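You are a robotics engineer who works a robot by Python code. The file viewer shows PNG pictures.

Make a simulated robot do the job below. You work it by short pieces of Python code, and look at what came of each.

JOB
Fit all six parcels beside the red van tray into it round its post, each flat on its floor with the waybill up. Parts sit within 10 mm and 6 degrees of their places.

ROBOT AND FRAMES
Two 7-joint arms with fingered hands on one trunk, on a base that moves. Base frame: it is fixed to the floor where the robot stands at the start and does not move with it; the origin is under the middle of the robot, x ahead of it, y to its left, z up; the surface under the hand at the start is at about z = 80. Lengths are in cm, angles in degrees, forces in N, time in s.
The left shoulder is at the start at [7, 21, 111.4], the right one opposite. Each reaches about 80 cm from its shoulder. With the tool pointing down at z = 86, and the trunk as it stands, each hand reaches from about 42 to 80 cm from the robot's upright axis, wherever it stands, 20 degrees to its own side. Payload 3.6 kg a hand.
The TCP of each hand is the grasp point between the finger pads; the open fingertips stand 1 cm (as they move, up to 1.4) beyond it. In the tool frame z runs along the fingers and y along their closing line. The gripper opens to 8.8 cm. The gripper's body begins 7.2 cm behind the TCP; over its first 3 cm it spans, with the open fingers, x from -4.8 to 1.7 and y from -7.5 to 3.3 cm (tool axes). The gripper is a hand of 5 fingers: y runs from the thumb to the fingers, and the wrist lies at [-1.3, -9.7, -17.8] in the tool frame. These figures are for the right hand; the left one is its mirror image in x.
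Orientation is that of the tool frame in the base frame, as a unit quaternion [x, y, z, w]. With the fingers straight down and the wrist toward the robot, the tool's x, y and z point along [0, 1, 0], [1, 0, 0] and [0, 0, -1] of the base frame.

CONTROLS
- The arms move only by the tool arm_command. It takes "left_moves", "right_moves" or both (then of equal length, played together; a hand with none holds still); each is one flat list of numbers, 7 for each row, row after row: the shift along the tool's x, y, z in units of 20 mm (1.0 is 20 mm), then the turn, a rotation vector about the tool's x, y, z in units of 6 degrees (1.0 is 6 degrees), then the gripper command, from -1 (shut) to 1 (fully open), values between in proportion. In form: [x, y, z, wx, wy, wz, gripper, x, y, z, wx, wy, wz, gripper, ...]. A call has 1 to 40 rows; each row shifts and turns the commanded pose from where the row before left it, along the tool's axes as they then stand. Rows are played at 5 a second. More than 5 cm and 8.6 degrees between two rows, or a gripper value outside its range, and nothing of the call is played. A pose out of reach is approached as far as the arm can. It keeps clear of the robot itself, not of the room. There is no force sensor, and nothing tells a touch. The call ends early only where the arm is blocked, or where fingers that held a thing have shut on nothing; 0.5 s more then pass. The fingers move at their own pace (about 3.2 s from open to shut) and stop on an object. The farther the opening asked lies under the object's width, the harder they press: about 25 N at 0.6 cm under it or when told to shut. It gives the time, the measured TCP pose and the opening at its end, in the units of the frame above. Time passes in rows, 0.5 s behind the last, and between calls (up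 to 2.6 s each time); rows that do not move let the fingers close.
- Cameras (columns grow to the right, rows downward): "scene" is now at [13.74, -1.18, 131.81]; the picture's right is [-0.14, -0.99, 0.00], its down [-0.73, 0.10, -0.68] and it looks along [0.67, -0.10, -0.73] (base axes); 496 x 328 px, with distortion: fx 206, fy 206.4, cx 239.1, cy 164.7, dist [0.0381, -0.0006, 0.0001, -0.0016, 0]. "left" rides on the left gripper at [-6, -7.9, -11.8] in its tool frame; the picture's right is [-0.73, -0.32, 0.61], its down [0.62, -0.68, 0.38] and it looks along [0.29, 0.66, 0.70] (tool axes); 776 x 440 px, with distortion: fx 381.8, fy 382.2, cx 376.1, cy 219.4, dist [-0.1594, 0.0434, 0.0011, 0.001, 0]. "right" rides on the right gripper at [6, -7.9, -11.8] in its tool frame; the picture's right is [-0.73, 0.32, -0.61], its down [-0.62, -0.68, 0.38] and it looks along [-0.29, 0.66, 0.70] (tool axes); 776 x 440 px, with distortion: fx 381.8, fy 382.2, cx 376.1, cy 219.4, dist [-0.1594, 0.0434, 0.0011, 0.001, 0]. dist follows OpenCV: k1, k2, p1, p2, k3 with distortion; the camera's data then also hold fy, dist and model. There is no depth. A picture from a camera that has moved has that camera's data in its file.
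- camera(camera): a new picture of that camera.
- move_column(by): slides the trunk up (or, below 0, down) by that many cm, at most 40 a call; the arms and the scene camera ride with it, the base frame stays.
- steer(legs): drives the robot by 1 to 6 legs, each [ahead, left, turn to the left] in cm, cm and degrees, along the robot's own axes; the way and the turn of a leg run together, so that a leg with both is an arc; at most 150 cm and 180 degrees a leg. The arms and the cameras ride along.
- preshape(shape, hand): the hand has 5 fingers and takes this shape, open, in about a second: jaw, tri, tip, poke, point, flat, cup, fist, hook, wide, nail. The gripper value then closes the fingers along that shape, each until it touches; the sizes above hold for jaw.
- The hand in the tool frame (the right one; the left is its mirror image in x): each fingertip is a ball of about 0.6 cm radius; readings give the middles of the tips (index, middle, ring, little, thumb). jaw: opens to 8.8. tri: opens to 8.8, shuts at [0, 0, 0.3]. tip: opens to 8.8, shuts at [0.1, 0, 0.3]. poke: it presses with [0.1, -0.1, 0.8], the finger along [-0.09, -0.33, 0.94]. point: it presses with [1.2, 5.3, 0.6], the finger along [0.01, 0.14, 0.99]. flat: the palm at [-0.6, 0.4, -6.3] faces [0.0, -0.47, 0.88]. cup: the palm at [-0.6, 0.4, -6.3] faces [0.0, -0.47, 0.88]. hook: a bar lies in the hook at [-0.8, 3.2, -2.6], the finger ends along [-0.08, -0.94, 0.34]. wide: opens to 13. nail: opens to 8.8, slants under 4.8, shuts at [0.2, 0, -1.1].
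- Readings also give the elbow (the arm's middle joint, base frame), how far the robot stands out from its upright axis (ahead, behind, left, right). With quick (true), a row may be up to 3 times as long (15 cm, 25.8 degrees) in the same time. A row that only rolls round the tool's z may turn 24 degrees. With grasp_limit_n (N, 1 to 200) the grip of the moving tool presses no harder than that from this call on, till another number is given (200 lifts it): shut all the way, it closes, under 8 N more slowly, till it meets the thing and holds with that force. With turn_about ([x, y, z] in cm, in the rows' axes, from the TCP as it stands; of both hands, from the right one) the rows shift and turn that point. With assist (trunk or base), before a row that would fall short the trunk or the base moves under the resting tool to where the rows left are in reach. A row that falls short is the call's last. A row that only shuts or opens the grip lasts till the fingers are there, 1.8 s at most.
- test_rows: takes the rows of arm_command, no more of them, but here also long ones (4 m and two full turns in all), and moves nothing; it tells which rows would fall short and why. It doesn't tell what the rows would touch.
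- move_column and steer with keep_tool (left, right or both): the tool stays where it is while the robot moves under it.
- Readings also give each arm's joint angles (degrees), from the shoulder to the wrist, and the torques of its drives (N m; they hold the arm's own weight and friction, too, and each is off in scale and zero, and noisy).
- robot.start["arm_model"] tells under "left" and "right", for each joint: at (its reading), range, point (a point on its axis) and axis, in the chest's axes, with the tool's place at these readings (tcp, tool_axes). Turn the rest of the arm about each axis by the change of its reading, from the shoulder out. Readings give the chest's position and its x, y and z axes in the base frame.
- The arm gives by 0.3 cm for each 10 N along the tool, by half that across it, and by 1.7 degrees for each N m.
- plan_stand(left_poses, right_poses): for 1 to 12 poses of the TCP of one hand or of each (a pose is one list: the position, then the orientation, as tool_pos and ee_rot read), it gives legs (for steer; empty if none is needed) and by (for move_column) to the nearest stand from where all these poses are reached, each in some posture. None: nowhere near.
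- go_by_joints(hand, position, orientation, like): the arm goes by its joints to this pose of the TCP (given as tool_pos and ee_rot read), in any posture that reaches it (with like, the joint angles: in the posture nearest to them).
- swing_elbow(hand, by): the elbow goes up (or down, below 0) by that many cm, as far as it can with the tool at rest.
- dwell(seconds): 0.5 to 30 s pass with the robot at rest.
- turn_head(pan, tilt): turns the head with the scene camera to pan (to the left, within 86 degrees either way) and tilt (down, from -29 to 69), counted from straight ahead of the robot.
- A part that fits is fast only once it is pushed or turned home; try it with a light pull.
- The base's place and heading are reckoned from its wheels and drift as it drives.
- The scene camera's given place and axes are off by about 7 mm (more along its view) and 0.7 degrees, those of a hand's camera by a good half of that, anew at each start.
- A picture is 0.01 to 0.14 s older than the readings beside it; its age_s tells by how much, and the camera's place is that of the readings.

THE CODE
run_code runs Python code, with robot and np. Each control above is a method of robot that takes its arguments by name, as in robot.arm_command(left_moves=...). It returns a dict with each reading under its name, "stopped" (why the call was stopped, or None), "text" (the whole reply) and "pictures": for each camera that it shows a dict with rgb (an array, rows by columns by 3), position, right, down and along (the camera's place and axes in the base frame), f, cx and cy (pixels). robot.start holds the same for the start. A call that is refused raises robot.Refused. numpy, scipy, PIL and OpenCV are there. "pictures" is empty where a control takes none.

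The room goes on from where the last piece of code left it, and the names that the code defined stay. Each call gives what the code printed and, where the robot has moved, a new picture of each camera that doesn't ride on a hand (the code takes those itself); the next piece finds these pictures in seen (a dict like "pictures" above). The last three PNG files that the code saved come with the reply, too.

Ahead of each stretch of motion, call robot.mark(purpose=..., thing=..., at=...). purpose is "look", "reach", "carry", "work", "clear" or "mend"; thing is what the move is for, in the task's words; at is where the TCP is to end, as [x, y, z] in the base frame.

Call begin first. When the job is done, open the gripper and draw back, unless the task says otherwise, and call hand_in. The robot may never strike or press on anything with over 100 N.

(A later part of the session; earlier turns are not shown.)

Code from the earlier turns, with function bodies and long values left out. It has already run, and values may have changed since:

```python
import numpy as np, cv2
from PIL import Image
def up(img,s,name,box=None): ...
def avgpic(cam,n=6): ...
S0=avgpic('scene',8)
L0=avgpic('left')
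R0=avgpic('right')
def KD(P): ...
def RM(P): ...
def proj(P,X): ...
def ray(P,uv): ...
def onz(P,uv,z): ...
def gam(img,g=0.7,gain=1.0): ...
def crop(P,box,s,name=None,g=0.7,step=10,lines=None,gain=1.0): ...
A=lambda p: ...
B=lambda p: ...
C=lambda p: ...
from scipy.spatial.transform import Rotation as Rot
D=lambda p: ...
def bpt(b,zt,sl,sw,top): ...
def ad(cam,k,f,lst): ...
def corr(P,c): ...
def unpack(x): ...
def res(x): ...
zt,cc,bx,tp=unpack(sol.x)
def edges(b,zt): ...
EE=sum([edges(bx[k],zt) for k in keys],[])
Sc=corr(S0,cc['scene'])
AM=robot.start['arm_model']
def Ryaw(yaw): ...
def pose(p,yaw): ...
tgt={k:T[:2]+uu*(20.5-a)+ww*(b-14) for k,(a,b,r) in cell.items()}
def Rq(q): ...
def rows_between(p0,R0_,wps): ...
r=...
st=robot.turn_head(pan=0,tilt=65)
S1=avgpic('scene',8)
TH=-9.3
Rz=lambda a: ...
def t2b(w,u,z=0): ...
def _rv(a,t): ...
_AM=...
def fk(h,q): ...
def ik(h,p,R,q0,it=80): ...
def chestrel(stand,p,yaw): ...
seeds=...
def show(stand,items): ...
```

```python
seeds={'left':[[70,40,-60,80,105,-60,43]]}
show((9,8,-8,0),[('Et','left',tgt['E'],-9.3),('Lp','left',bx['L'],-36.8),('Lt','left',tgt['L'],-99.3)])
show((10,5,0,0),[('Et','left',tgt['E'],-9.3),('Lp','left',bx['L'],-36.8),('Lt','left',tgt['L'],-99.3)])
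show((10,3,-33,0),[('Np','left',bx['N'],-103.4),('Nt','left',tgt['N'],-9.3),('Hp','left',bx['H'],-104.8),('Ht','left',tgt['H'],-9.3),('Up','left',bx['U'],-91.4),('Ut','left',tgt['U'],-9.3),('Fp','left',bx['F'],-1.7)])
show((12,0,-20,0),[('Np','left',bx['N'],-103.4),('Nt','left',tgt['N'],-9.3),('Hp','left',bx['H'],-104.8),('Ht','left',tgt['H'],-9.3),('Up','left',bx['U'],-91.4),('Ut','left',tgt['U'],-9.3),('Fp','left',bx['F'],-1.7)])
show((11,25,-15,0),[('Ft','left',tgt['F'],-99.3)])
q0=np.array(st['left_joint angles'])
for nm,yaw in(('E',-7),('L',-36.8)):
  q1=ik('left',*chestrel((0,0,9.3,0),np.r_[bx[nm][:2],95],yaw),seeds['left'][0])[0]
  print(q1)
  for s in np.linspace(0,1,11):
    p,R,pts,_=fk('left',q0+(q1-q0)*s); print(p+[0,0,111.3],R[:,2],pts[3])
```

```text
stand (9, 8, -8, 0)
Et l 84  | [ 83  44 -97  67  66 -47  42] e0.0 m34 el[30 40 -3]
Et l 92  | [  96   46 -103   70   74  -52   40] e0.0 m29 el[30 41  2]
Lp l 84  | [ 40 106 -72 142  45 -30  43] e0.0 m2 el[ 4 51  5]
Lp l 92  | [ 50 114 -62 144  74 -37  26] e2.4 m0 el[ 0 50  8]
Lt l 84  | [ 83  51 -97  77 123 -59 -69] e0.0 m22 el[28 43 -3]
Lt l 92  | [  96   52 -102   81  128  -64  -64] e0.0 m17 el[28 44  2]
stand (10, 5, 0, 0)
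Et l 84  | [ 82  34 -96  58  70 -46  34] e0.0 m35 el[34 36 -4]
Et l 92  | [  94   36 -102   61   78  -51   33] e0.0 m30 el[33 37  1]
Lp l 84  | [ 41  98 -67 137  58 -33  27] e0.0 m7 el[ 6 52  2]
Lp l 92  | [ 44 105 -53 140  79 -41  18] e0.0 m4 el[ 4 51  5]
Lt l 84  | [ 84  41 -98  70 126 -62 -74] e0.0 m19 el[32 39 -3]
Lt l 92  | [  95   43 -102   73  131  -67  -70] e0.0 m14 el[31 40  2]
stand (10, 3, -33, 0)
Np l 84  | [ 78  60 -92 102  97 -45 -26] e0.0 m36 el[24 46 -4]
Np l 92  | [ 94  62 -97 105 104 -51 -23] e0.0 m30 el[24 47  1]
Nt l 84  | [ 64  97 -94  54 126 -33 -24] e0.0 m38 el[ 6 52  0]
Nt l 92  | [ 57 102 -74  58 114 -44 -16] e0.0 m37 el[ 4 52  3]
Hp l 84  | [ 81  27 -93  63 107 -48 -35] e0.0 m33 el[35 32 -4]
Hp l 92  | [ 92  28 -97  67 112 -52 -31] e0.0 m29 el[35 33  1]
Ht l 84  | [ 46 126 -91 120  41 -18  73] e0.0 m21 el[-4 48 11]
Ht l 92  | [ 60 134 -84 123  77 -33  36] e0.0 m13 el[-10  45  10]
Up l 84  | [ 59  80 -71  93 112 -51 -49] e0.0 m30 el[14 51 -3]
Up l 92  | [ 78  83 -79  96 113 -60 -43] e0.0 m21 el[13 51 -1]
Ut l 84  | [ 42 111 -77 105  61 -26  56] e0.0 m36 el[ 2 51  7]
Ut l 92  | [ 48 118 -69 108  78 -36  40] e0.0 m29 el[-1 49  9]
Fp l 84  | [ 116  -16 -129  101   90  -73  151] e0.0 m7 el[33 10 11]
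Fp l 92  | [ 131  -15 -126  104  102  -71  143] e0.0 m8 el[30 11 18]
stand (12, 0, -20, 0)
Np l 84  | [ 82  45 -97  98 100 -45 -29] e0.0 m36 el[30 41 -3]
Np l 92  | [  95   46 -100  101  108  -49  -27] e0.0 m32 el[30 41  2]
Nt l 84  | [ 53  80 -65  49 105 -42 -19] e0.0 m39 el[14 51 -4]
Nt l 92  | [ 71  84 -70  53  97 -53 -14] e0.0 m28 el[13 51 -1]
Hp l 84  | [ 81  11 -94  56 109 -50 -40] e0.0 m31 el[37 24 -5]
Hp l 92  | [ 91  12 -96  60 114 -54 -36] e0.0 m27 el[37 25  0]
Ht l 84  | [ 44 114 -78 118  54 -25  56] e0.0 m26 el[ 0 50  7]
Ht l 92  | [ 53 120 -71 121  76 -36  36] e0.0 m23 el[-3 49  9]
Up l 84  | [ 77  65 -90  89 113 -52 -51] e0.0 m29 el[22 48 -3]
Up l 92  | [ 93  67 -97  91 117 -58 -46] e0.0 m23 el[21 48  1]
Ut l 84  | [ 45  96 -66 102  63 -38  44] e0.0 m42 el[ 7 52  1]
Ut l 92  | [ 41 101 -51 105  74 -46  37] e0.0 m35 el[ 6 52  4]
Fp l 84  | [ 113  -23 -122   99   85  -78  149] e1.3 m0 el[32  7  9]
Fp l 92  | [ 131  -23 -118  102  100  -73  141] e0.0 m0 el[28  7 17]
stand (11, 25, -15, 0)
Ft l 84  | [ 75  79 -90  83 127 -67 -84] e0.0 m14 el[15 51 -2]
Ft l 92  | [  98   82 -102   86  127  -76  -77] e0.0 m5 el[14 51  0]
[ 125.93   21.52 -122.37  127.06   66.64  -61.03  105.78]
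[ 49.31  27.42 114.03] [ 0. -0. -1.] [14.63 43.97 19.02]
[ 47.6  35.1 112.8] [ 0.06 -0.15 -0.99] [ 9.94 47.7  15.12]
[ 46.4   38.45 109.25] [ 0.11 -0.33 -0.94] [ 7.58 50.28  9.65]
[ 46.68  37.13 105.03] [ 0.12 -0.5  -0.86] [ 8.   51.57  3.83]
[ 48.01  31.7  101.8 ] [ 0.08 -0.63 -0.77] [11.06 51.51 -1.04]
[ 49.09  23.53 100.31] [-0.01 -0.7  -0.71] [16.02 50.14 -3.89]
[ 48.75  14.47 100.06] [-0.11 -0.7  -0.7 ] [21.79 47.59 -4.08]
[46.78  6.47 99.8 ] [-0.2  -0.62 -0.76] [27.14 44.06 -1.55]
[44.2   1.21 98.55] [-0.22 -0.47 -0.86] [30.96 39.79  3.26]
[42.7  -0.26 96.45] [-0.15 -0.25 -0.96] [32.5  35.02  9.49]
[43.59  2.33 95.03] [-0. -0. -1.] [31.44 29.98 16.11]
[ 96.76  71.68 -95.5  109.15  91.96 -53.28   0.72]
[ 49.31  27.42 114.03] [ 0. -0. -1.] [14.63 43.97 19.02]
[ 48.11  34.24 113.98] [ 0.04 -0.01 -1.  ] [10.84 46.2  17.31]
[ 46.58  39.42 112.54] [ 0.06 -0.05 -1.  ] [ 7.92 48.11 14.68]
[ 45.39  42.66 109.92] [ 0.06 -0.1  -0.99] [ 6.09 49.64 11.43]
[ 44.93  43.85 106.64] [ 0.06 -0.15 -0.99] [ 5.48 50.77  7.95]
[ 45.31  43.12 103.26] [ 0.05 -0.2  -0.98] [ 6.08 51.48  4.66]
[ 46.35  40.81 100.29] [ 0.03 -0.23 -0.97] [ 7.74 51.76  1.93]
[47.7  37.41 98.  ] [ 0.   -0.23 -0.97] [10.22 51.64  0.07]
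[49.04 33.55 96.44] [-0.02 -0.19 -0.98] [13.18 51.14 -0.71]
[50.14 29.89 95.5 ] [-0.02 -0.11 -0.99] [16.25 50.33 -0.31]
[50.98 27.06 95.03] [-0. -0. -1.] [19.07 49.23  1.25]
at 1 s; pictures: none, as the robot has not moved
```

```python
yawE=bx['E'][2]-90
pE=np.r_[bx['E'][:2],93]-0.4*Ryaw(yawE)[:,0]
q1=ik('left',*chestrel((0,0,9.3,0),pE,yawE),seeds['left'][0])[0]
robot.mark(purpose='reach',thing='parcel E836',at=[float(pE[0]),float(pE[1]),83.9])
st=robot.preshape(shape='wide',hand='left'); print(st['left_fingertips'],st['left_width'])
ps=pose(pE,yawE)
st=robot.go_by_joints(hand='left',position=ps[:3],orientation=ps[3:],like=[float(v) for v in q1])
print(st['text'])
L1=avgpic('left'); S2=avgpic('scene'); R1=avgpic('right')
crop(corr(L1,cc['left']),(0,0,776,440),2,'a.png',step=40,lines=EE)
crop(corr(S2,cc['scene']),(50,0,420,210),4,'b.png',step=20,lines=EE)
```

```text
[[-0.54, 7.03, -1.12], [0.9, 6.9, -0.96], [2.27, 6.91, -1.31], [3.81, 6.43, -3.0], [0.09, -7.02, -1.22]] 12.9
t: 6.4
left_tool_pos: [43.7, 1.91, 92.98]
left_ee_rot: [0.749, 0.663, 0.0, -0.001]
left_width: 12.97
left_shape: wide
left_fingertips: [[-0.54, 7.03, -1.12], [0.83, 7.16, -1.1], [2.26, 7.09, -1.48], [3.81, 6.43, -3.0], [-0.05, -7.14, -1.31]]
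left_joint angles: [119.9, 21.8, -120.0, 127.4, 61.9, -65.3, 107.3]
left_joint torques: [11.21, 0.48, 4.59, -1.36, -0.36, -0.19, 0.09]
left_elbow: [33.26, 30.13, 124.75]
right_tool_pos: [52.52, -21.88, 108.1]
right_ee_rot: [0.707, 0.708, 0.0, -0.001]
right_width: 8.74
right_shape: jaw
right_fingertips: [[0.48, 4.86, 0.23], [-0.91, 5.08, 0.27], [-2.27, 4.99, 0.04], [-3.58, 4.74, -1.56], [0.02, -5.06, 0.02]]
right_joint angles: [114.0, 56.9, -91.8, 111.6, -101.4, 80.8, -124.3]
right_joint torques: [10.67, -2.38, 5.76, -1.7, -0.33, -0.35, -0.02]
right_elbow: [24.51, -45.41, 119.0]
trunk travel left (down, up): [-64.9, 29.1]
robot x, y, heading: [0.09, 0.21, -0.1]
stands out: [58.9, 26.7, 36.9, 51.8]
chest position: [0.37, -0.15, 111.36]
chest axes: [[1.0, 0.0, -0.0028], [0.0, 1.0, 0.0008], [0.0028, -0.0008, 1.0]]
head pan, tilt: [-0.1, 64.9]
at 6 s; pictures: scene, a.png, b.png
```

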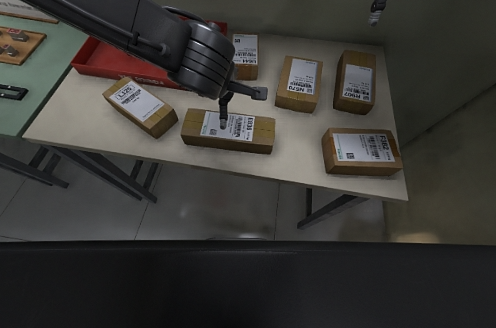

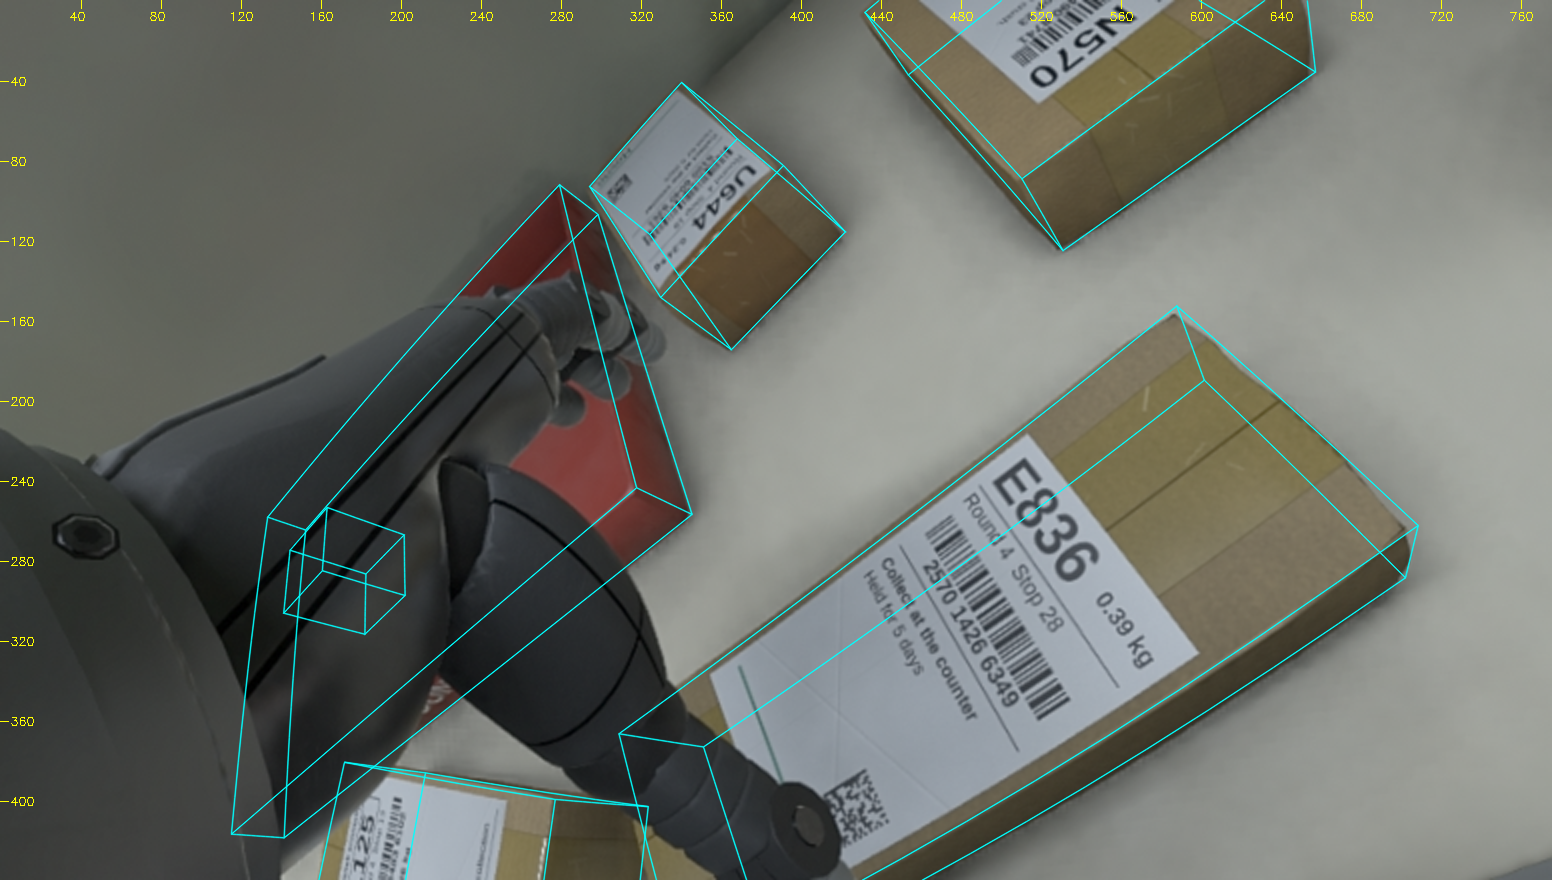

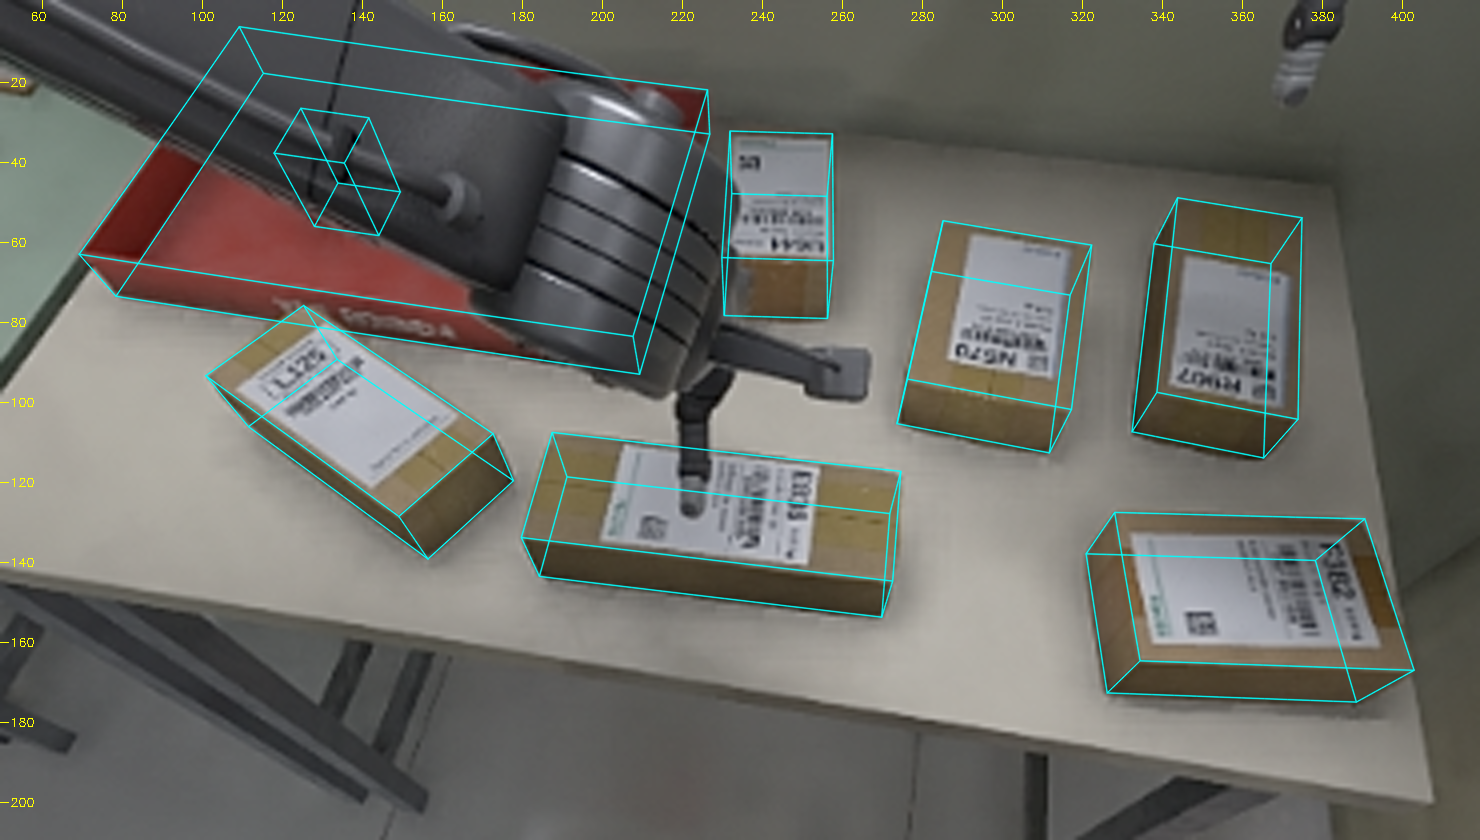

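```python
crop(L1,(340,130,740,440),4,'a.png',step=20)
crop(L1,(260,0,680,200),4,'b.png',step=20)
def ortho(P,z,c,th,hw,hh,s=30,g=0.7):
    # top view: image right = -u(th), image up = w
    t=np.radians(th); u=np.array([np.cos(t),np.sin(t)]); w=np.array([u[1],-u[0]])
    a=(np.arange(int(2*hw*s))+.5)/s-hw; b=(np.arange(int(2*hh*s))+.5)/s-hh
    AA,BB=np.meshgrid(a,b); X=np.array(c[:2])-AA[...,None]*u-BB[...,None]*w
    X=np.concatenate([X,np.full(AA.shape+(1,),z)],-1).reshape(-1,3)
    p=fproj(P,X).reshape(AA.shape+(2,)).astype(np.float32)
    return cv2.remap(gam(P['rgb'],g),p[...,0],p[...,1],cv2.INTER_CUBIC)
def fproj(P,X):
    c=(np.atleast_2d(X)-P['position'])@np.array([P['right'],P['down'],P['along']]).T
    z=np.maximum(c[:,2],1e-3); x=c[:,0]/z;y=c[:,1]/z; k1,k2,p1,p2,k3=P['dist']; r2=x*x+y*y; f=1+k1*r2+k2*r2*r2
    return np.c_[P['cx']+P['f']*(x*f+2*p1*x*y+p2*(r2+2*x*x)),P['cy']+P['fy']*(y*f+p1*(r2+2*y*y)+2*p2*x*y)]
ims=[ortho(corr(L1,cc['left']),zt+bx['E'][5],bx['E'],bx['E'][2],13,7),ortho(corr(L0,cc['left']),zt+bx['L'][5],bx['L'],bx['L'][2],13,7),
ortho(corr(R0,cc['right']),zt+bx['N'][5],bx['N'],bx['N'][2],13,7),ortho(corr(R0,cc['right']),zt+bx['U'][5],bx['U'],bx['U'][2],13,7)]
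for im,k in zip(ims,'ELNU'):
    cv2.rectangle(im,(int(390-bx[k][3]*15),int(210-bx[k][4]*15)),(int(390+bx[k][3]*15),int(210+bx[k][4]*15)),(0,255,255),1)
Image.fromarray(np.vstack([np.hstack(ims[:2]),np.hstack(ims[2:])])).save('c.png')
```

```text
at 6 s; pictures: a.png, b.png, c.png
```

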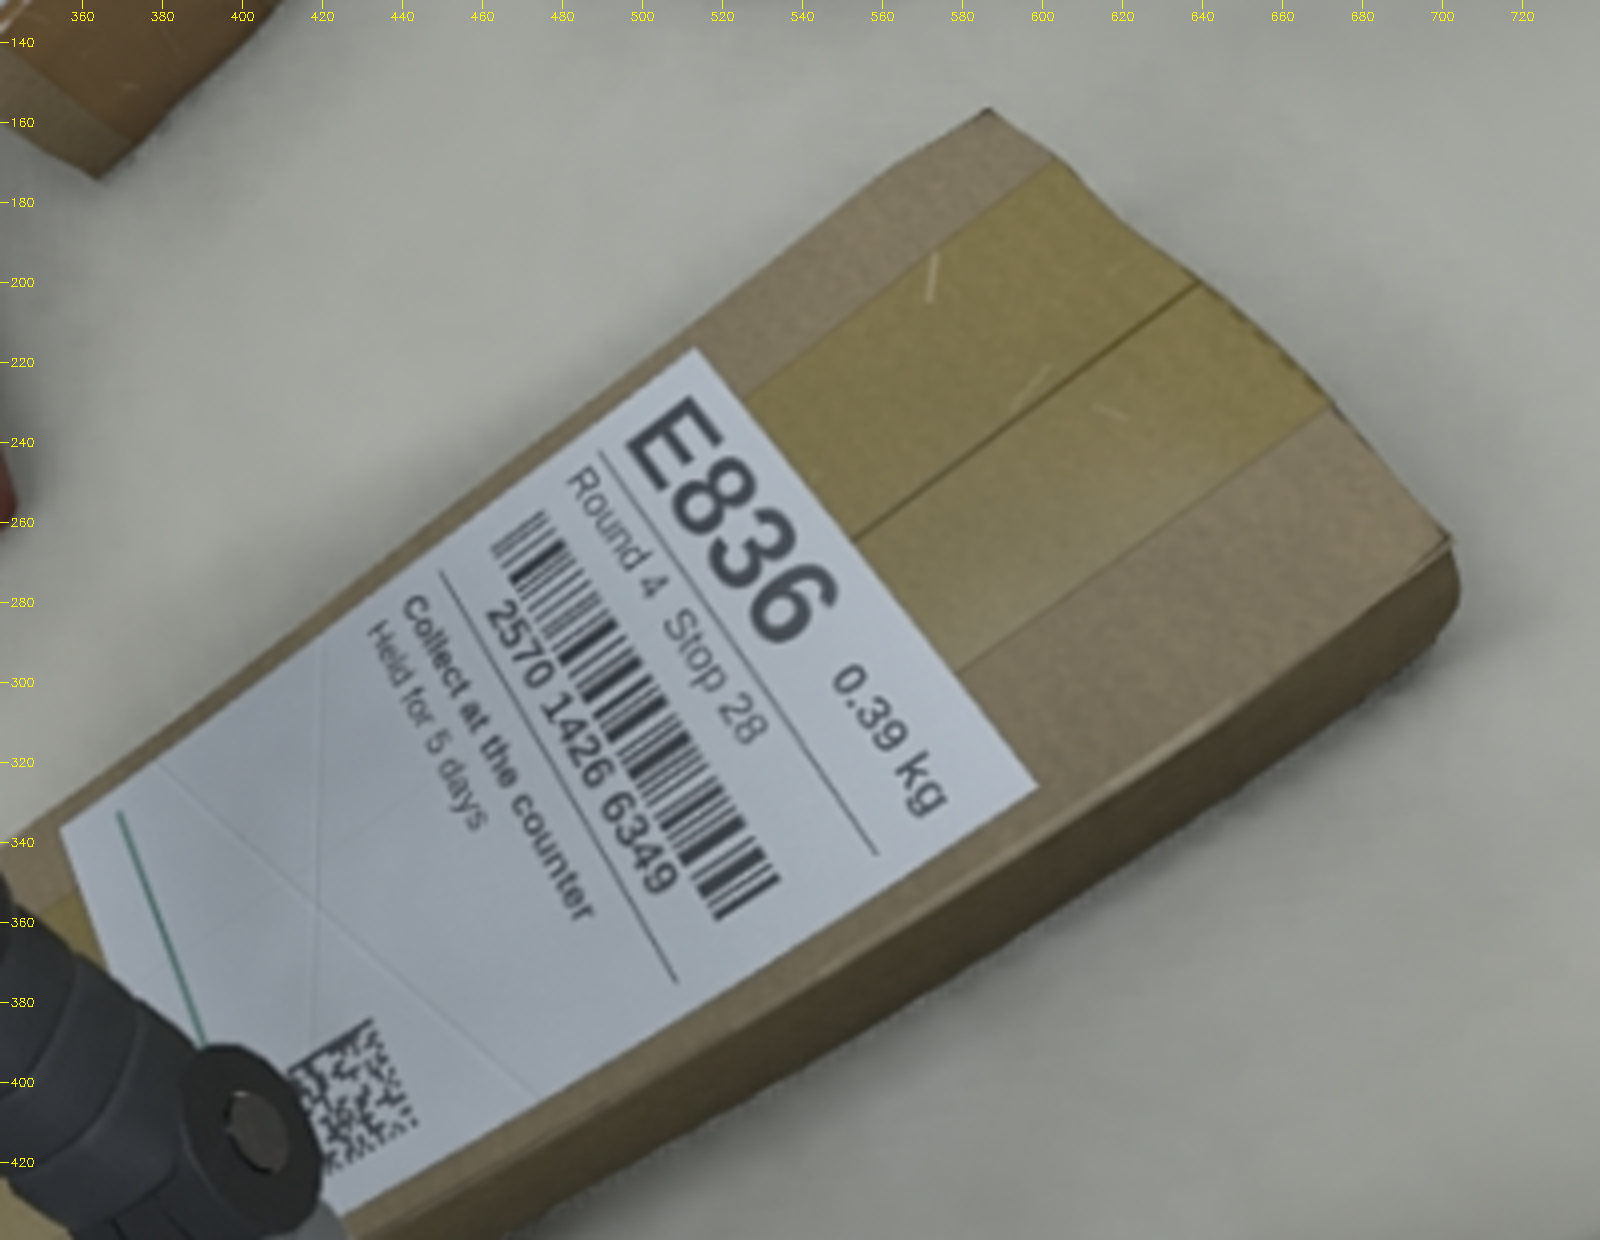

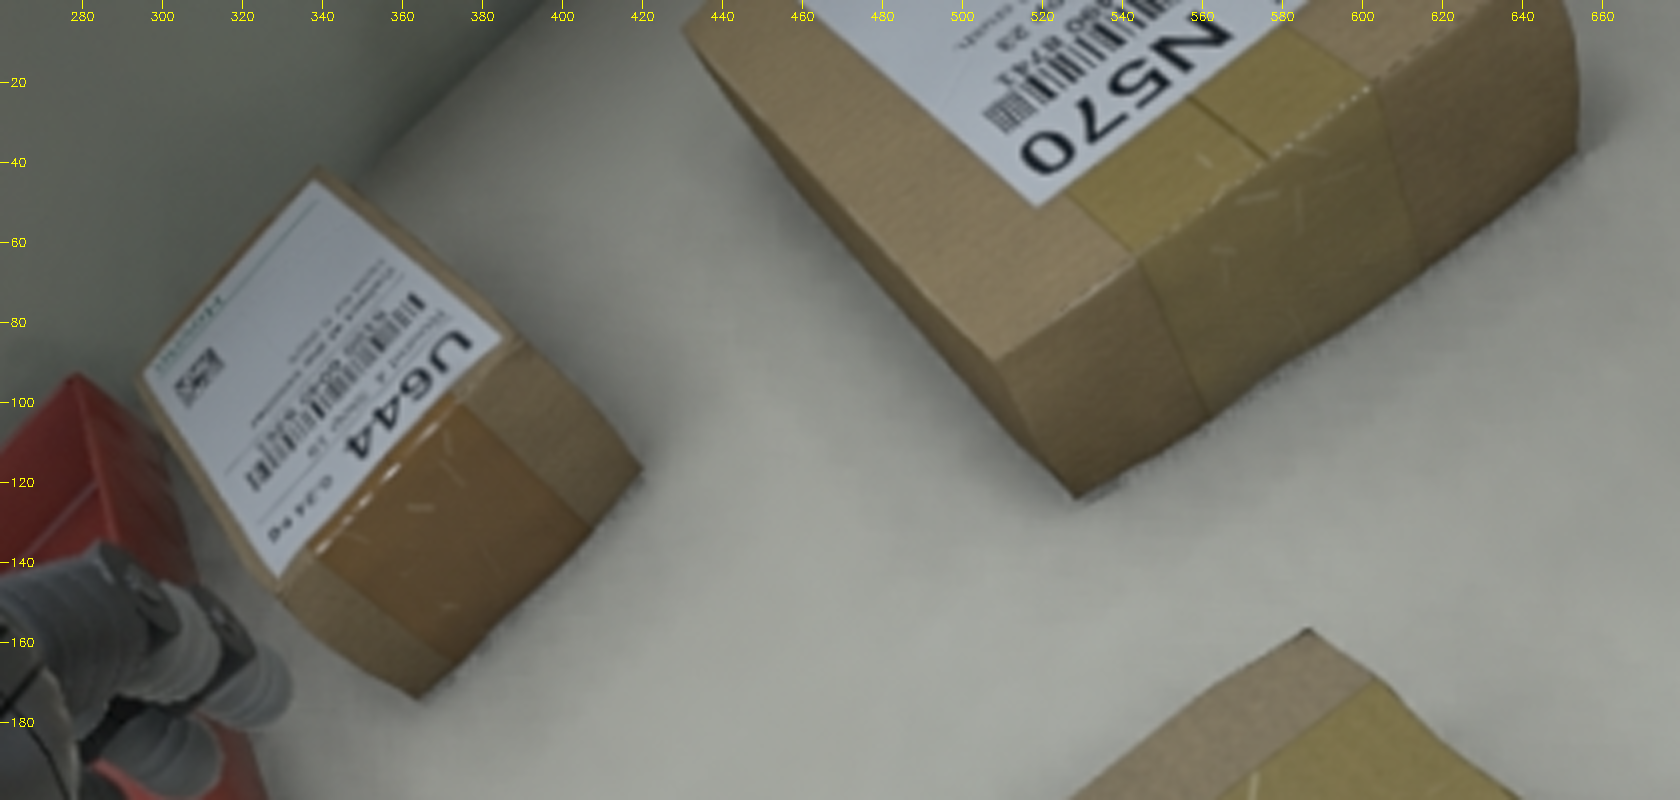

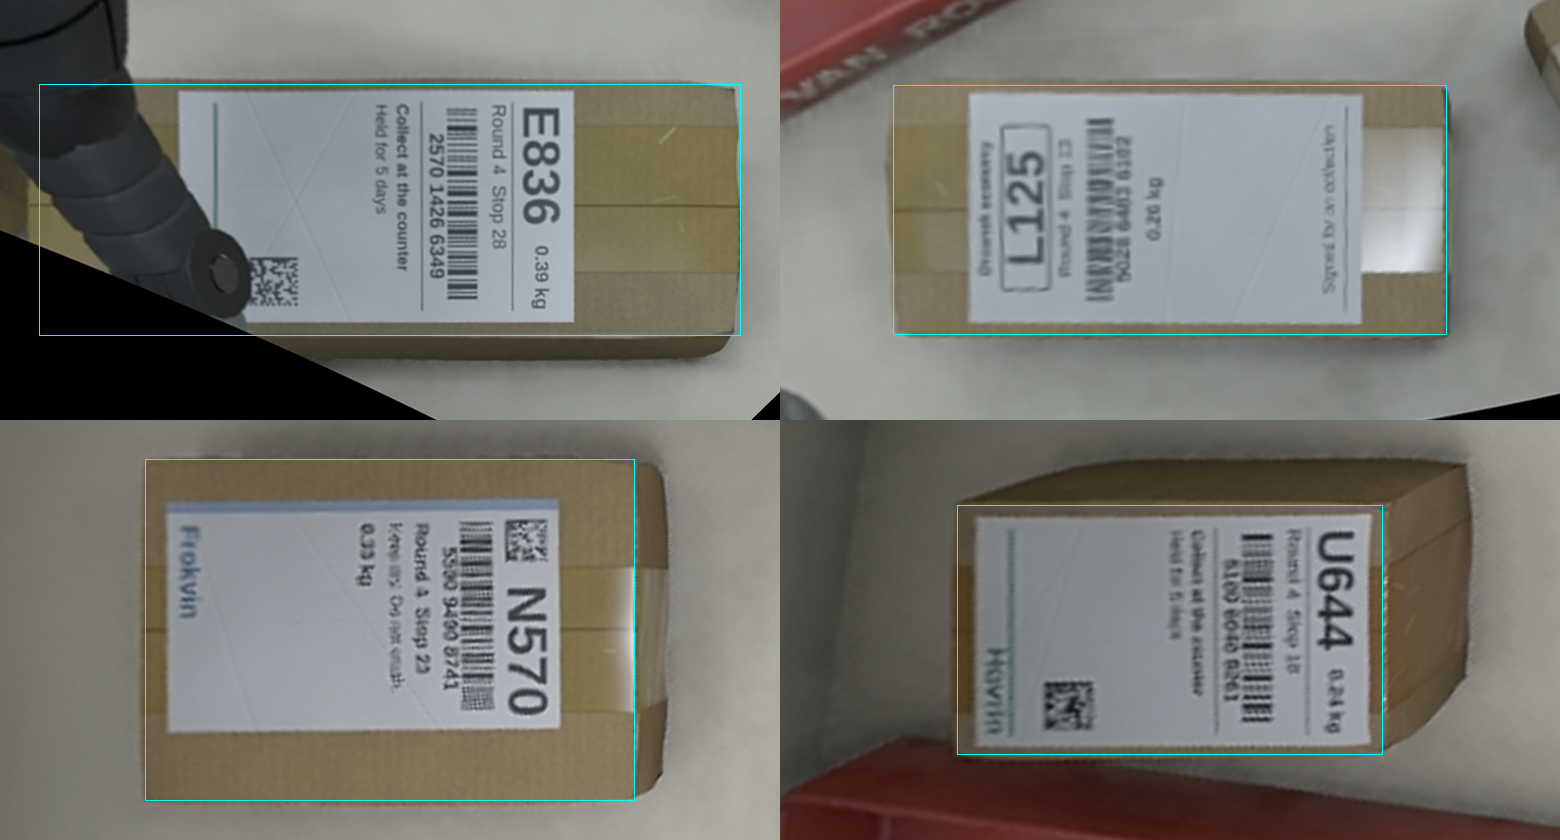

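```python
from scipy.ndimage import map_coordinates, gaussian_filter, gaussian_filter1d
from scipy.sparse import lil_matrix
PAR={};PRI={};VIEWS={};OBS={}
def setp(k,v,s,mean=None): PAR[k]=np.array(v,float); PRI[k]=(np.array(v if mean is None else mean,float),np.ones(len(v))*np.array(s,float))
setp('zt',[zt],1,[80]); setp('lab',[13.1,7.7],1)
for m in cc: setp('c'+m,cc[m],[.5,.5,.8,.5,.5,.5] if m=='scene' else [.25,.25,.4,.3,.3,.3],np.zeros(6)); setp('i'+m,[0,0,0],[.003,.3,.3])
laboff={'E':(0.45,-0.1),'L':(0.15,0),'N':(0.9,-0.45),'U':(-0.1,0),'F':(0,-0.3),'H':(-2.9,0)}
for k in 'ELNUFH':
    setp('s'+k,[bx[k][3]+.15,bx[k][4]+.15,bx[k][5],*laboff[k]],[.5,.5,.5,1,1]); setp(k+'0',bx[k][:3],[1,1,2])
setp('sT',[41.8,28.6,3.75,.4,.4,6.4,1.0,5.45,6.1],[1,1,.5,.2,.2,.5,.5,.5,.5]); setp('T0',bx['T'][:3],[1,1,2])
setp('st0',[0,0,0],1e-3); STPOS={'st0':np.zeros(3)}
def st_tf(s,par=None):
    c=(par or PAR)[s]; R=_rv([0,0,1],np.radians(c[2])); o=STPOS[s]
    return R,o-R@o+np.r_[c[:2],0]     # world = R@reported+t
def camof(v,par=None):
    par=par or PAR; V=VIEWS[v]; c=par['c'+V['m']]+par['v'+v]; R0_=V['R']
    pos=V['P']['position']+c[:3]@R0_; R2=cv2.Rodrigues(np.radians(c[3:]))[0]@R0_
    R,t=st_tf(V['st'],par); Q=dict(V['P']); Q['position']=R@pos+t; Q['right'],Q['down'],Q['along']=R2@R.T
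    f=1+par['i'+V['m']][0]; Q['f']=Q['f']*f;Q['fy']=Q['fy']*f
    return Q
def objpose(s,par=None):
    par=par or PAR; p=par[s]
    if len(p)==3: return _rv([0,0,1],np.radians(p[2])),np.r_[p[:2],par['zt'][0]+(par['sT'][4] if s[1]=='t' else 0)]
    return _rv([0,0,1],np.radians(p[2]))@cv2.Rodrigues(np.radians(np.r_[p[4:6],0]))[0],np.r_[p[:2],p[3]]
SIDES=[(1,0),(-1,0),(0,1),(0,-1)]
def rect_edge(cx,cy,hl,hw,z,i):
    a,b=SIDES[i]
    return (np.array([cx+a*hl,cy-hw,z]),np.array([cx+a*hl,cy+hw,z])) if a else (np.array([cx-hl,cy+b*hw,z]),np.array([cx+hl,cy+b*hw,z]))
def feat(k,f,i,par):
    s=par['s'+k]
    if f=='lab': return rect_edge(s[3],s[4],par['lab'][0]/2,par['lab'][1]/2,s[2],i)
    if f=='top': return rect_edge(0,0,s[0]/2,s[1]/2,s[2],i)
    if f=='bot': return rect_edge(0,0,s[0]/2,s[1]/2,0,i)
    if f=='itop': return rect_edge(0,0,s[0]/2-s[3],s[1]/2-s[3],s[2],i)
    if f=='ibot': return rect_edge(0,0,s[0]/2-s[3],s[1]/2-s[3],s[4],i)
    if f=='ptop': return rect_edge(s[5],s[6],s[7]/2,s[7]/2,s[8],i)
    if f=='pbot': return rect_edge(s[5],s[6],s[7]/2,s[7]/2,s[4],i)
    if f=='pver':
        a,b=[(1,1),(-1,1),(-1,-1),(1,-1)][i]; return np.array([s[5]+a*s[7]/2,s[6]+b*s[7]/2,s[4]]),np.array([s[5]+a*s[7]/2,s[6]+b*s[7]/2,s[8]])
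def addview(v,P,m,stn,states):
    VIEWS[v]=dict(P=P,m=m,st=stn,states=list(states),R=RM(P)); setp('v'+v,np.zeros(6),[.04,.04,.04,.08,.08,.08]); OBS[v]=[]
def solids(v):
    out=[]
    for s in VIEWS[v]['states']:
        R,t=objpose(s); d=PAR['s'+s[0]]
        if s[0]=='T':
            hl,hw,H,w=d[0]/2,d[1]/2,d[2],d[3]
            for lo,hi in(([-hl,-hw,0],[hl,-hw+w,H]),([-hl,hw-w,0],[hl,hw,H]),([-hl,-hw,0],[-hl+w,hw,H]),([hl-w,-hw,0],[hl,hw,H]),([d[5]-d[7]/2,d[6]-d[7]/2,0],[d[5]+d[7]/2,d[6]+d[7]/2,d[8]])): out.append((s,R,t,np.array(lo),np.array(hi)))
        else: out.append((s,R,t,np.array([-d[0]/2,-d[1]/2,0]),np.array([d[0]/2,d[1]/2,d[2]])))
    return out
def hit(o,X,sol_,grow=-0.02,tmax=1):
    s,R,t,lo,hi=sol_; o2=(o-t)@R; d=(X-o)@R+1e-12
    t1=(lo-grow-o2)/d;t2=(hi+grow-o2)/d; a=np.minimum(t1,t2).max(1); b=np.maximum(t1,t2).min(1)
    return (a<b)&(a<tmax)&(b>0)
def cls(c):
    r,g,b=c[...,0]+1,c[...,1]+1,c[...,2]+1
    return np.where(r/g>1.55,2,np.where((r/b>1.28)&(g/b>1.12),1,0))  # 0 grey,1 brown,2 red
HM={'left':np.array([(0,205),(50,215),(160,170),(225,138),(295,128),(335,155),(370,205),(360,228),(325,255),(345,310),(365,340),(420,362),(450,410),(460,440),(0,440)],np.float32)}
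HM['right']=np.array([(776,160),(700,185),(590,142),(500,117),(420,150),(372,190),(395,228),(420,240),(385,305),(320,345),(290,395),(295,428),(345,428),(440,375),(525,325),(545,385),(610,440),(776,440)],np.float32)
def measure(v,rng=3.5,only=None):
    V=VIEWS[v]; Q=camof(v); img=np.array(Q['rgb'],float); Hh,Ww=img.shape[:2]; o=Q['position']; SO=solids(v); out=[]
    ss=np.arange(-rng-2.5,rng+2.51,.25)
    for s in V['states']:
        k=s[0]; R,t=objpose(s); oc=(o-t)@R
        for f in(['top','bot','itop','ibot','ptop','pbot','pver'] if k=='T' else ['lab','top','bot']):
            if only and (f not in only): continue
            for i in range(4):
                a,b=feat(k,f,i,PAR); nrm=np.r_[SIDES[i],0]; facing=(oc-a)@nrm>0
                if f=='top' and facing: continue
                if f=='bot' and (oc-a)@nrm<3: continue
                if f in('itop','ibot') and (oc-a)@nrm>-4: continue
                if f=='pbot' and not facing: continue
                if min((R@a+t-o)@Q['along'],(R@b+t-o)@Q['along'])<-5: continue
                ln=np.linalg.norm(b-a); mg=(0.5 if f=='lab' or f[0]=='p' else 1.0 if k=='T' else 2.0)/ln
                tt=np.linspace(mg,1-mg,int(np.clip(ln*1.3,8,24))); X=(a+(b-a)*tt[:,None])@R.T+t
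                cz=(X-o)@Q['along']; ok=cz>0.55*np.linalg.norm(X-o,axis=1)
                p=fproj(Q,X); tg=fproj(Q,X+R@(b-a)/ln*.05)-p; tg/=np.linalg.norm(tg,axis=1)[:,None]+1e-12; n=np.c_[-tg[:,1],tg[:,0]]
                if f!='pver': n*=np.sign(((fproj(Q,X+R@nrm*.05)-p)*n).sum(1))[:,None]
                ok&=(p[:,0]>6)&(p[:,0]<Ww-7)&(p[:,1]>6)&(p[:,1]<Hh-7)
                for so in SO:
                    ok&=~hit(o,X,so,-0.02 if so[0]==s else 0.35,0.999)
                    if k!='T' and f!='lab' and so[0]!=s and so[0][0]!='T': ok&=~hit(o,X,so,0.3,5)
                if V['m'] in HM: ok&=np.array([cv2.pointPolygonTest(HM[V['m']],(float(x),float(y)),False)<0 for x,y in np.clip(p,-1e4,1e4)])
                T_,P_,N_=[],[],[]
                for j in np.where(ok)[0]:
                    pts=p[j]+ss[:,None,None]*n[j]+np.array([-1,0,1.])[None,:,None]*tg[j]
                    c=np.stack([map_coordinates(img[...,ch],[pts[...,1],pts[...,0]],order=1,mode='nearest').mean(1) for ch in range(3)],1)
                    lum=c@[.3,.59,.11]
                    if f=='lab': sg=-lum;thr=6
                    elif k=='T' and f in('top','bot'): sg=c[:,1]-0.45*c[:,0];thr=2
                    else: sg=lum;thr=1.5
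                    g=gaussian_filter1d(sg,2.4,order=1)*4
                    if not(f=='lab' or (k=='T' and f in('top','bot','itop'))): g=-g if f=='ibot' else np.abs(g)
                    m_=10+np.argmax(g[10:-10])
                    if m_ in(10,len(ss)-11) or g[m_]<thr: continue
                    ci,co=cls(c[m_-9]),cls(c[m_+9])
                    if f=='lab':
                        if ci!=0 or c[m_-9][2]<c[m_-9][0]*.95 or c[m_+7][0]<c[m_+7][2]*1.08: continue
                    elif k=='T':
                        if f in('top','bot'):
                            if not(ci==2 and co!=2): continue
                        elif ci!=2 or (co!=2 and f!='itop'): continue
                    elif not(ci==1 and co!=1): continue
                    d=(g[m_-1]-g[m_+1])/(2*(g[m_-1]-2*g[m_]+g[m_+1])-1e-9)
                    T_.append(tt[j]);P_.append(p[j]+n[j]*(ss[m_]+.25*d));N_.append(n[j])
                if len(T_)>=3:
                    dist=np.linalg.norm(X.mean(0)-o); pxcm=Q['f']/dist
                    sig=np.hypot(.12,pxcm*.008) if f=='lab' else np.hypot(.3,pxcm*(.04 if k=='T' else .09))
                    out.append((s,f,i,np.array(T_),np.array(P_),np.array(N_),sig*np.sqrt(len(T_)/2.)))
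    OBS[v]=out
def vres(v,par):
    Q=camof(v,par); r=[]; ps={s:objpose(s,par) for s in VIEWS[v]['states']}; bias=par['i'+VIEWS[v]['m']]
    if not OBS[v]: return np.zeros(0)
    Xs=[]
    for s,f,i,tt,p,n,sig in OBS[v]:
        a,b=feat(s[0],f,i,par); R,t=ps[s]; Xs.append((a+(b-a)*tt[:,None])@R.T+t)
    pp=fproj(Q,np.concatenate(Xs)); j=0
    for s,f,i,tt,p,n,sig in OBS[v]:
        r.append((((pp[j:j+len(tt)]-p)*n).sum(1)+(bias[1] if f=='lab' else 0))/sig); j+=len(tt)
    return np.concatenate(r)
def vkeys(v):
    V=VIEWS[v]; return ['zt','lab','c'+V['m'],'i'+V['m'],'v'+v,V['st']]+list({x for o in OBS[v] for x in(o[0],'s'+o[0][0],'sT')})
SD={}
def solve(free=None,views=None,it=4,c=0.6):
    views=views or list(VIEWS); free=free or list(PAR); idx={};n=0
    for k in free: idx[k]=n; n+=len(PAR[k])
    for _ in range(it):
        Hs=np.zeros((n,n)); g=np.zeros(n)
        for k in free:
            m,s=PRI[k]; ii=np.arange(idx[k],idx[k]+len(m)); Hs[ii,ii]+=1/s**2; g[ii]+=(PAR[k]-m)/s**2
        for v in views:
            r=vres(v,PAR)
            if not len(r): continue
            w=1/(1+(r/c)**2); J=[];I=[]
            for k in vkeys(v):
                if k in idx:
                    for j in range(len(PAR[k])):
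                        p2=dict(PAR); p2[k]=PAR[k].copy(); p2[k][j]+=1e-4; J.append((vres(v,p2)-r)/1e-4); I.append(idx[k]+j)
            if not I: continue
            J=np.array(J); Hs[np.ix_(I,I)]+=(J*w)@J.T; g[I]+=(J*w)@r
        for fn,ks in EXTRA:
            r=fn(PAR); J=[];I=[]
            for k in ks:
                if k in idx:
                    for j in range(len(PAR[k])):
                        p2=dict(PAR); p2[k]=PAR[k].copy(); p2[k][j]+=1e-4; J.append((fn(p2)-r)/1e-4); I.append(idx[k]+j)
            if I: J=np.array(J); Hs[np.ix_(I,I)]+=J@J.T; g[I]+=J@r
        Ci=np.linalg.inv(Hs); d=-Ci@g
        for k in free: PAR[k]=PAR[k]+d[idx[k]:idx[k]+len(PAR[k])]; SD[k]=np.sqrt(np.diag(Ci))[idx[k]:idx[k]+len(PAR[k])]
EXTRA=[]
def draw(v,box,s,name,step=40,g=0.7,extra=[]):
    Q=camof(v); L=[]
    for st_ in VIEWS[v]['states']:
        R,t=objpose(st_)
        for f in(['top','itop','ibot','ptop'] if st_[0]=='T' else ['lab','top']):
            for i in range(4): a,b=feat(st_[0],f,i,PAR); L.append((R@a+t,R@b+t))
    im=crop(Q,box,s,None,step=step,g=g)
    for n_,(a,b) in enumerate(L+extra):
        X=np.linspace(a,b,40); X=X[(X-Q['position'])@Q['along']>0.5*np.linalg.norm(X-Q['position'],axis=1)]
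        if len(X)>1: cv2.polylines(im,[np.round(((fproj(Q,X)-box[:2]+.5)*s-.5)*16).astype(np.int32)],False,(0,255,255) if n_<len(L) else (255,255,0),1,cv2.LINE_AA,4)
    for o in OBS[v]:
        for p in o[4]: cv2.circle(im,tuple(int(round(x)) for x in((p-box[:2]+.5)*s-.5)),2,(255,0,255),-1)
    Image.fromarray(im).save(name)
def report(ks):
    for k in ks: print(k,PAR[k],'+-',SD.get(k))
def rms(vs=None): print({v:(len(OBS[v]),round(float(np.median(np.abs(vres(v,PAR)))),2)) for v in (vs or VIEWS) if OBS[v]})
ST0=[k+'0' for k in 'ELNUFHT']
for v,P,m in[('S0',S0,'scene'),('S1',S1,'scene'),('L0',L0,'left'),('R0',R0,'right'),('L1',L1,'left')]: addview(v,P,m,'st0',ST0)
Sc=camof('S0')
for k,pts in(('F',B([(905,727),(1281,690),(1410,902),(995,948)])),('H',B([(884,227),(1063,238),(1111,466),(907,448)]))):
    R,t=objpose(k+'0'); X=(onz(Sc,pts,zt+bx[k][5])-t)@R; PAR['s'+k][3:5]=X.mean(0)[:2]; print(k,X[:,:2].ravel())
import time; t0=time.time()
for rg in(4,2.5):
    for v in VIEWS: measure(v,rg)
    solve(c=2 if rg==4 else .6,it=5)
print(time.time()-t0); rms(); report(PAR)
draw('L0',(320,0,776,440),3,'a.png'); draw('S1',(50,0,420,210),4,'b.png'); draw('L1',(0,0,776,440),2,'c.png')
```

```text
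F [ 6.84 -3.7  -6.16 -3.93 -6.28  3.74  6.74  4.03]
H [ 3.95  3.69  4.21 -4.03 -9.36 -3.67 -9.44  3.99]
2.777170419692993
{'S0': (59, 0.19), 'S1': (60, 0.23), 'L0': (37, 0.21), 'R0': (21, 0.17), 'L1': (18, 0.17)}
zt [80.] +- [0.21]
lab [13.02  7.59] +- [0.04 0.03]
cscene [-0.05 -0.38  0.6   0.26 -0.43  0.66] +- [0.16 0.13 0.21 0.09 0.1  0.11]
iscene [0.   0.07 0.  ] +- [0.   0.04 0.3 ]
cleft [ 0.06  0.02 -0.38 -0.12 -0.13 -0.08] +- [0.16 0.14 0.19 0.12 0.09 0.1 ]
ileft [0.   0.08 0.  ] +- [0.   0.11 0.3 ]
cright [-0.21  0.08 -0.02  0.2   0.17  0.22] +- [0.16 0.16 0.21 0.14 0.16 0.13]
iright [0.   0.01 0.  ] +- [0.   0.11 0.3 ]
sE [23.54  8.5   5.08  0.25 -0.01] +- [0.09 0.06 0.06 0.04 0.03]
E0 [43.61  2.33 82.92] +- [0.16 0.16 0.14]
sL [18.42  8.54  5.31  0.11 -0.01] +- [0.11 0.07 0.07 0.05 0.03]
L0 [51.07 26.97 52.88] +- [0.18 0.18 0.15]
sN [16.52 11.57  4.79  0.86 -0.5 ] +- [0.1  0.07 0.06 0.05 0.04]
N0 [ 60.98 -18.11 -12.92] +- [0.18 0.17 0.16]
sU [14.34  8.51  5.63 -0.12  0.02] +- [0.09 0.06 0.05 0.04 0.03]
U0 [71.97 -1.88 -1.23] +- [0.2  0.18 0.14]
sF [15.4  10.45  5.57  0.45  0.1 ] +- [0.12 0.11 0.12 0.05 0.05]
F0 [ 37.59 -30.52  89.39] +- [0.17 0.18 0.21]
sH [20.71  9.66  4.36 -2.75  0.05] +- [0.16 0.1  0.12 0.06 0.05]
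H0 [ 62.32 -35.3  -15.72] +- [0.2 0.2 0.2]
sT [41.62 28.63  3.81  0.23  0.33  6.53  0.96  5.56  6.06] +- [0.14 0.14 0.08 0.03 0.09 0.04 0.06 0.03 0.09]
T0 [76.39 26.96 80.51] +- [0.23 0.19 0.15]
st0 [ 0. -0.  0.] +- [0. 0. 0.]
vS0 [-0.01  0.    0.02  0.02 -0.01  0.02] +- [0.04 0.04 0.04 0.06 0.06 0.06]
vS1 [ 0.01 -0.01 -0.02 -0.01  0.   -0.  ] +- [0.04 0.04 0.04 0.06 0.06 0.06]
vL0 [-0.01  0.   -0.   -0.03  0.02 -0.04] +- [0.04 0.04 0.04 0.06 0.07 0.06]
vR0 [-0.01  0.   -0.    0.01  0.01  0.02] +- [0.04 0.04 0.04 0.08 0.08 0.08]
vL1 [ 0.01 -0.   -0.    0.02 -0.03  0.03] +- [0.04 0.04 0.04 0.06 0.07 0.06]
at 6 s; pictures: a.png, b.png, c.png
```

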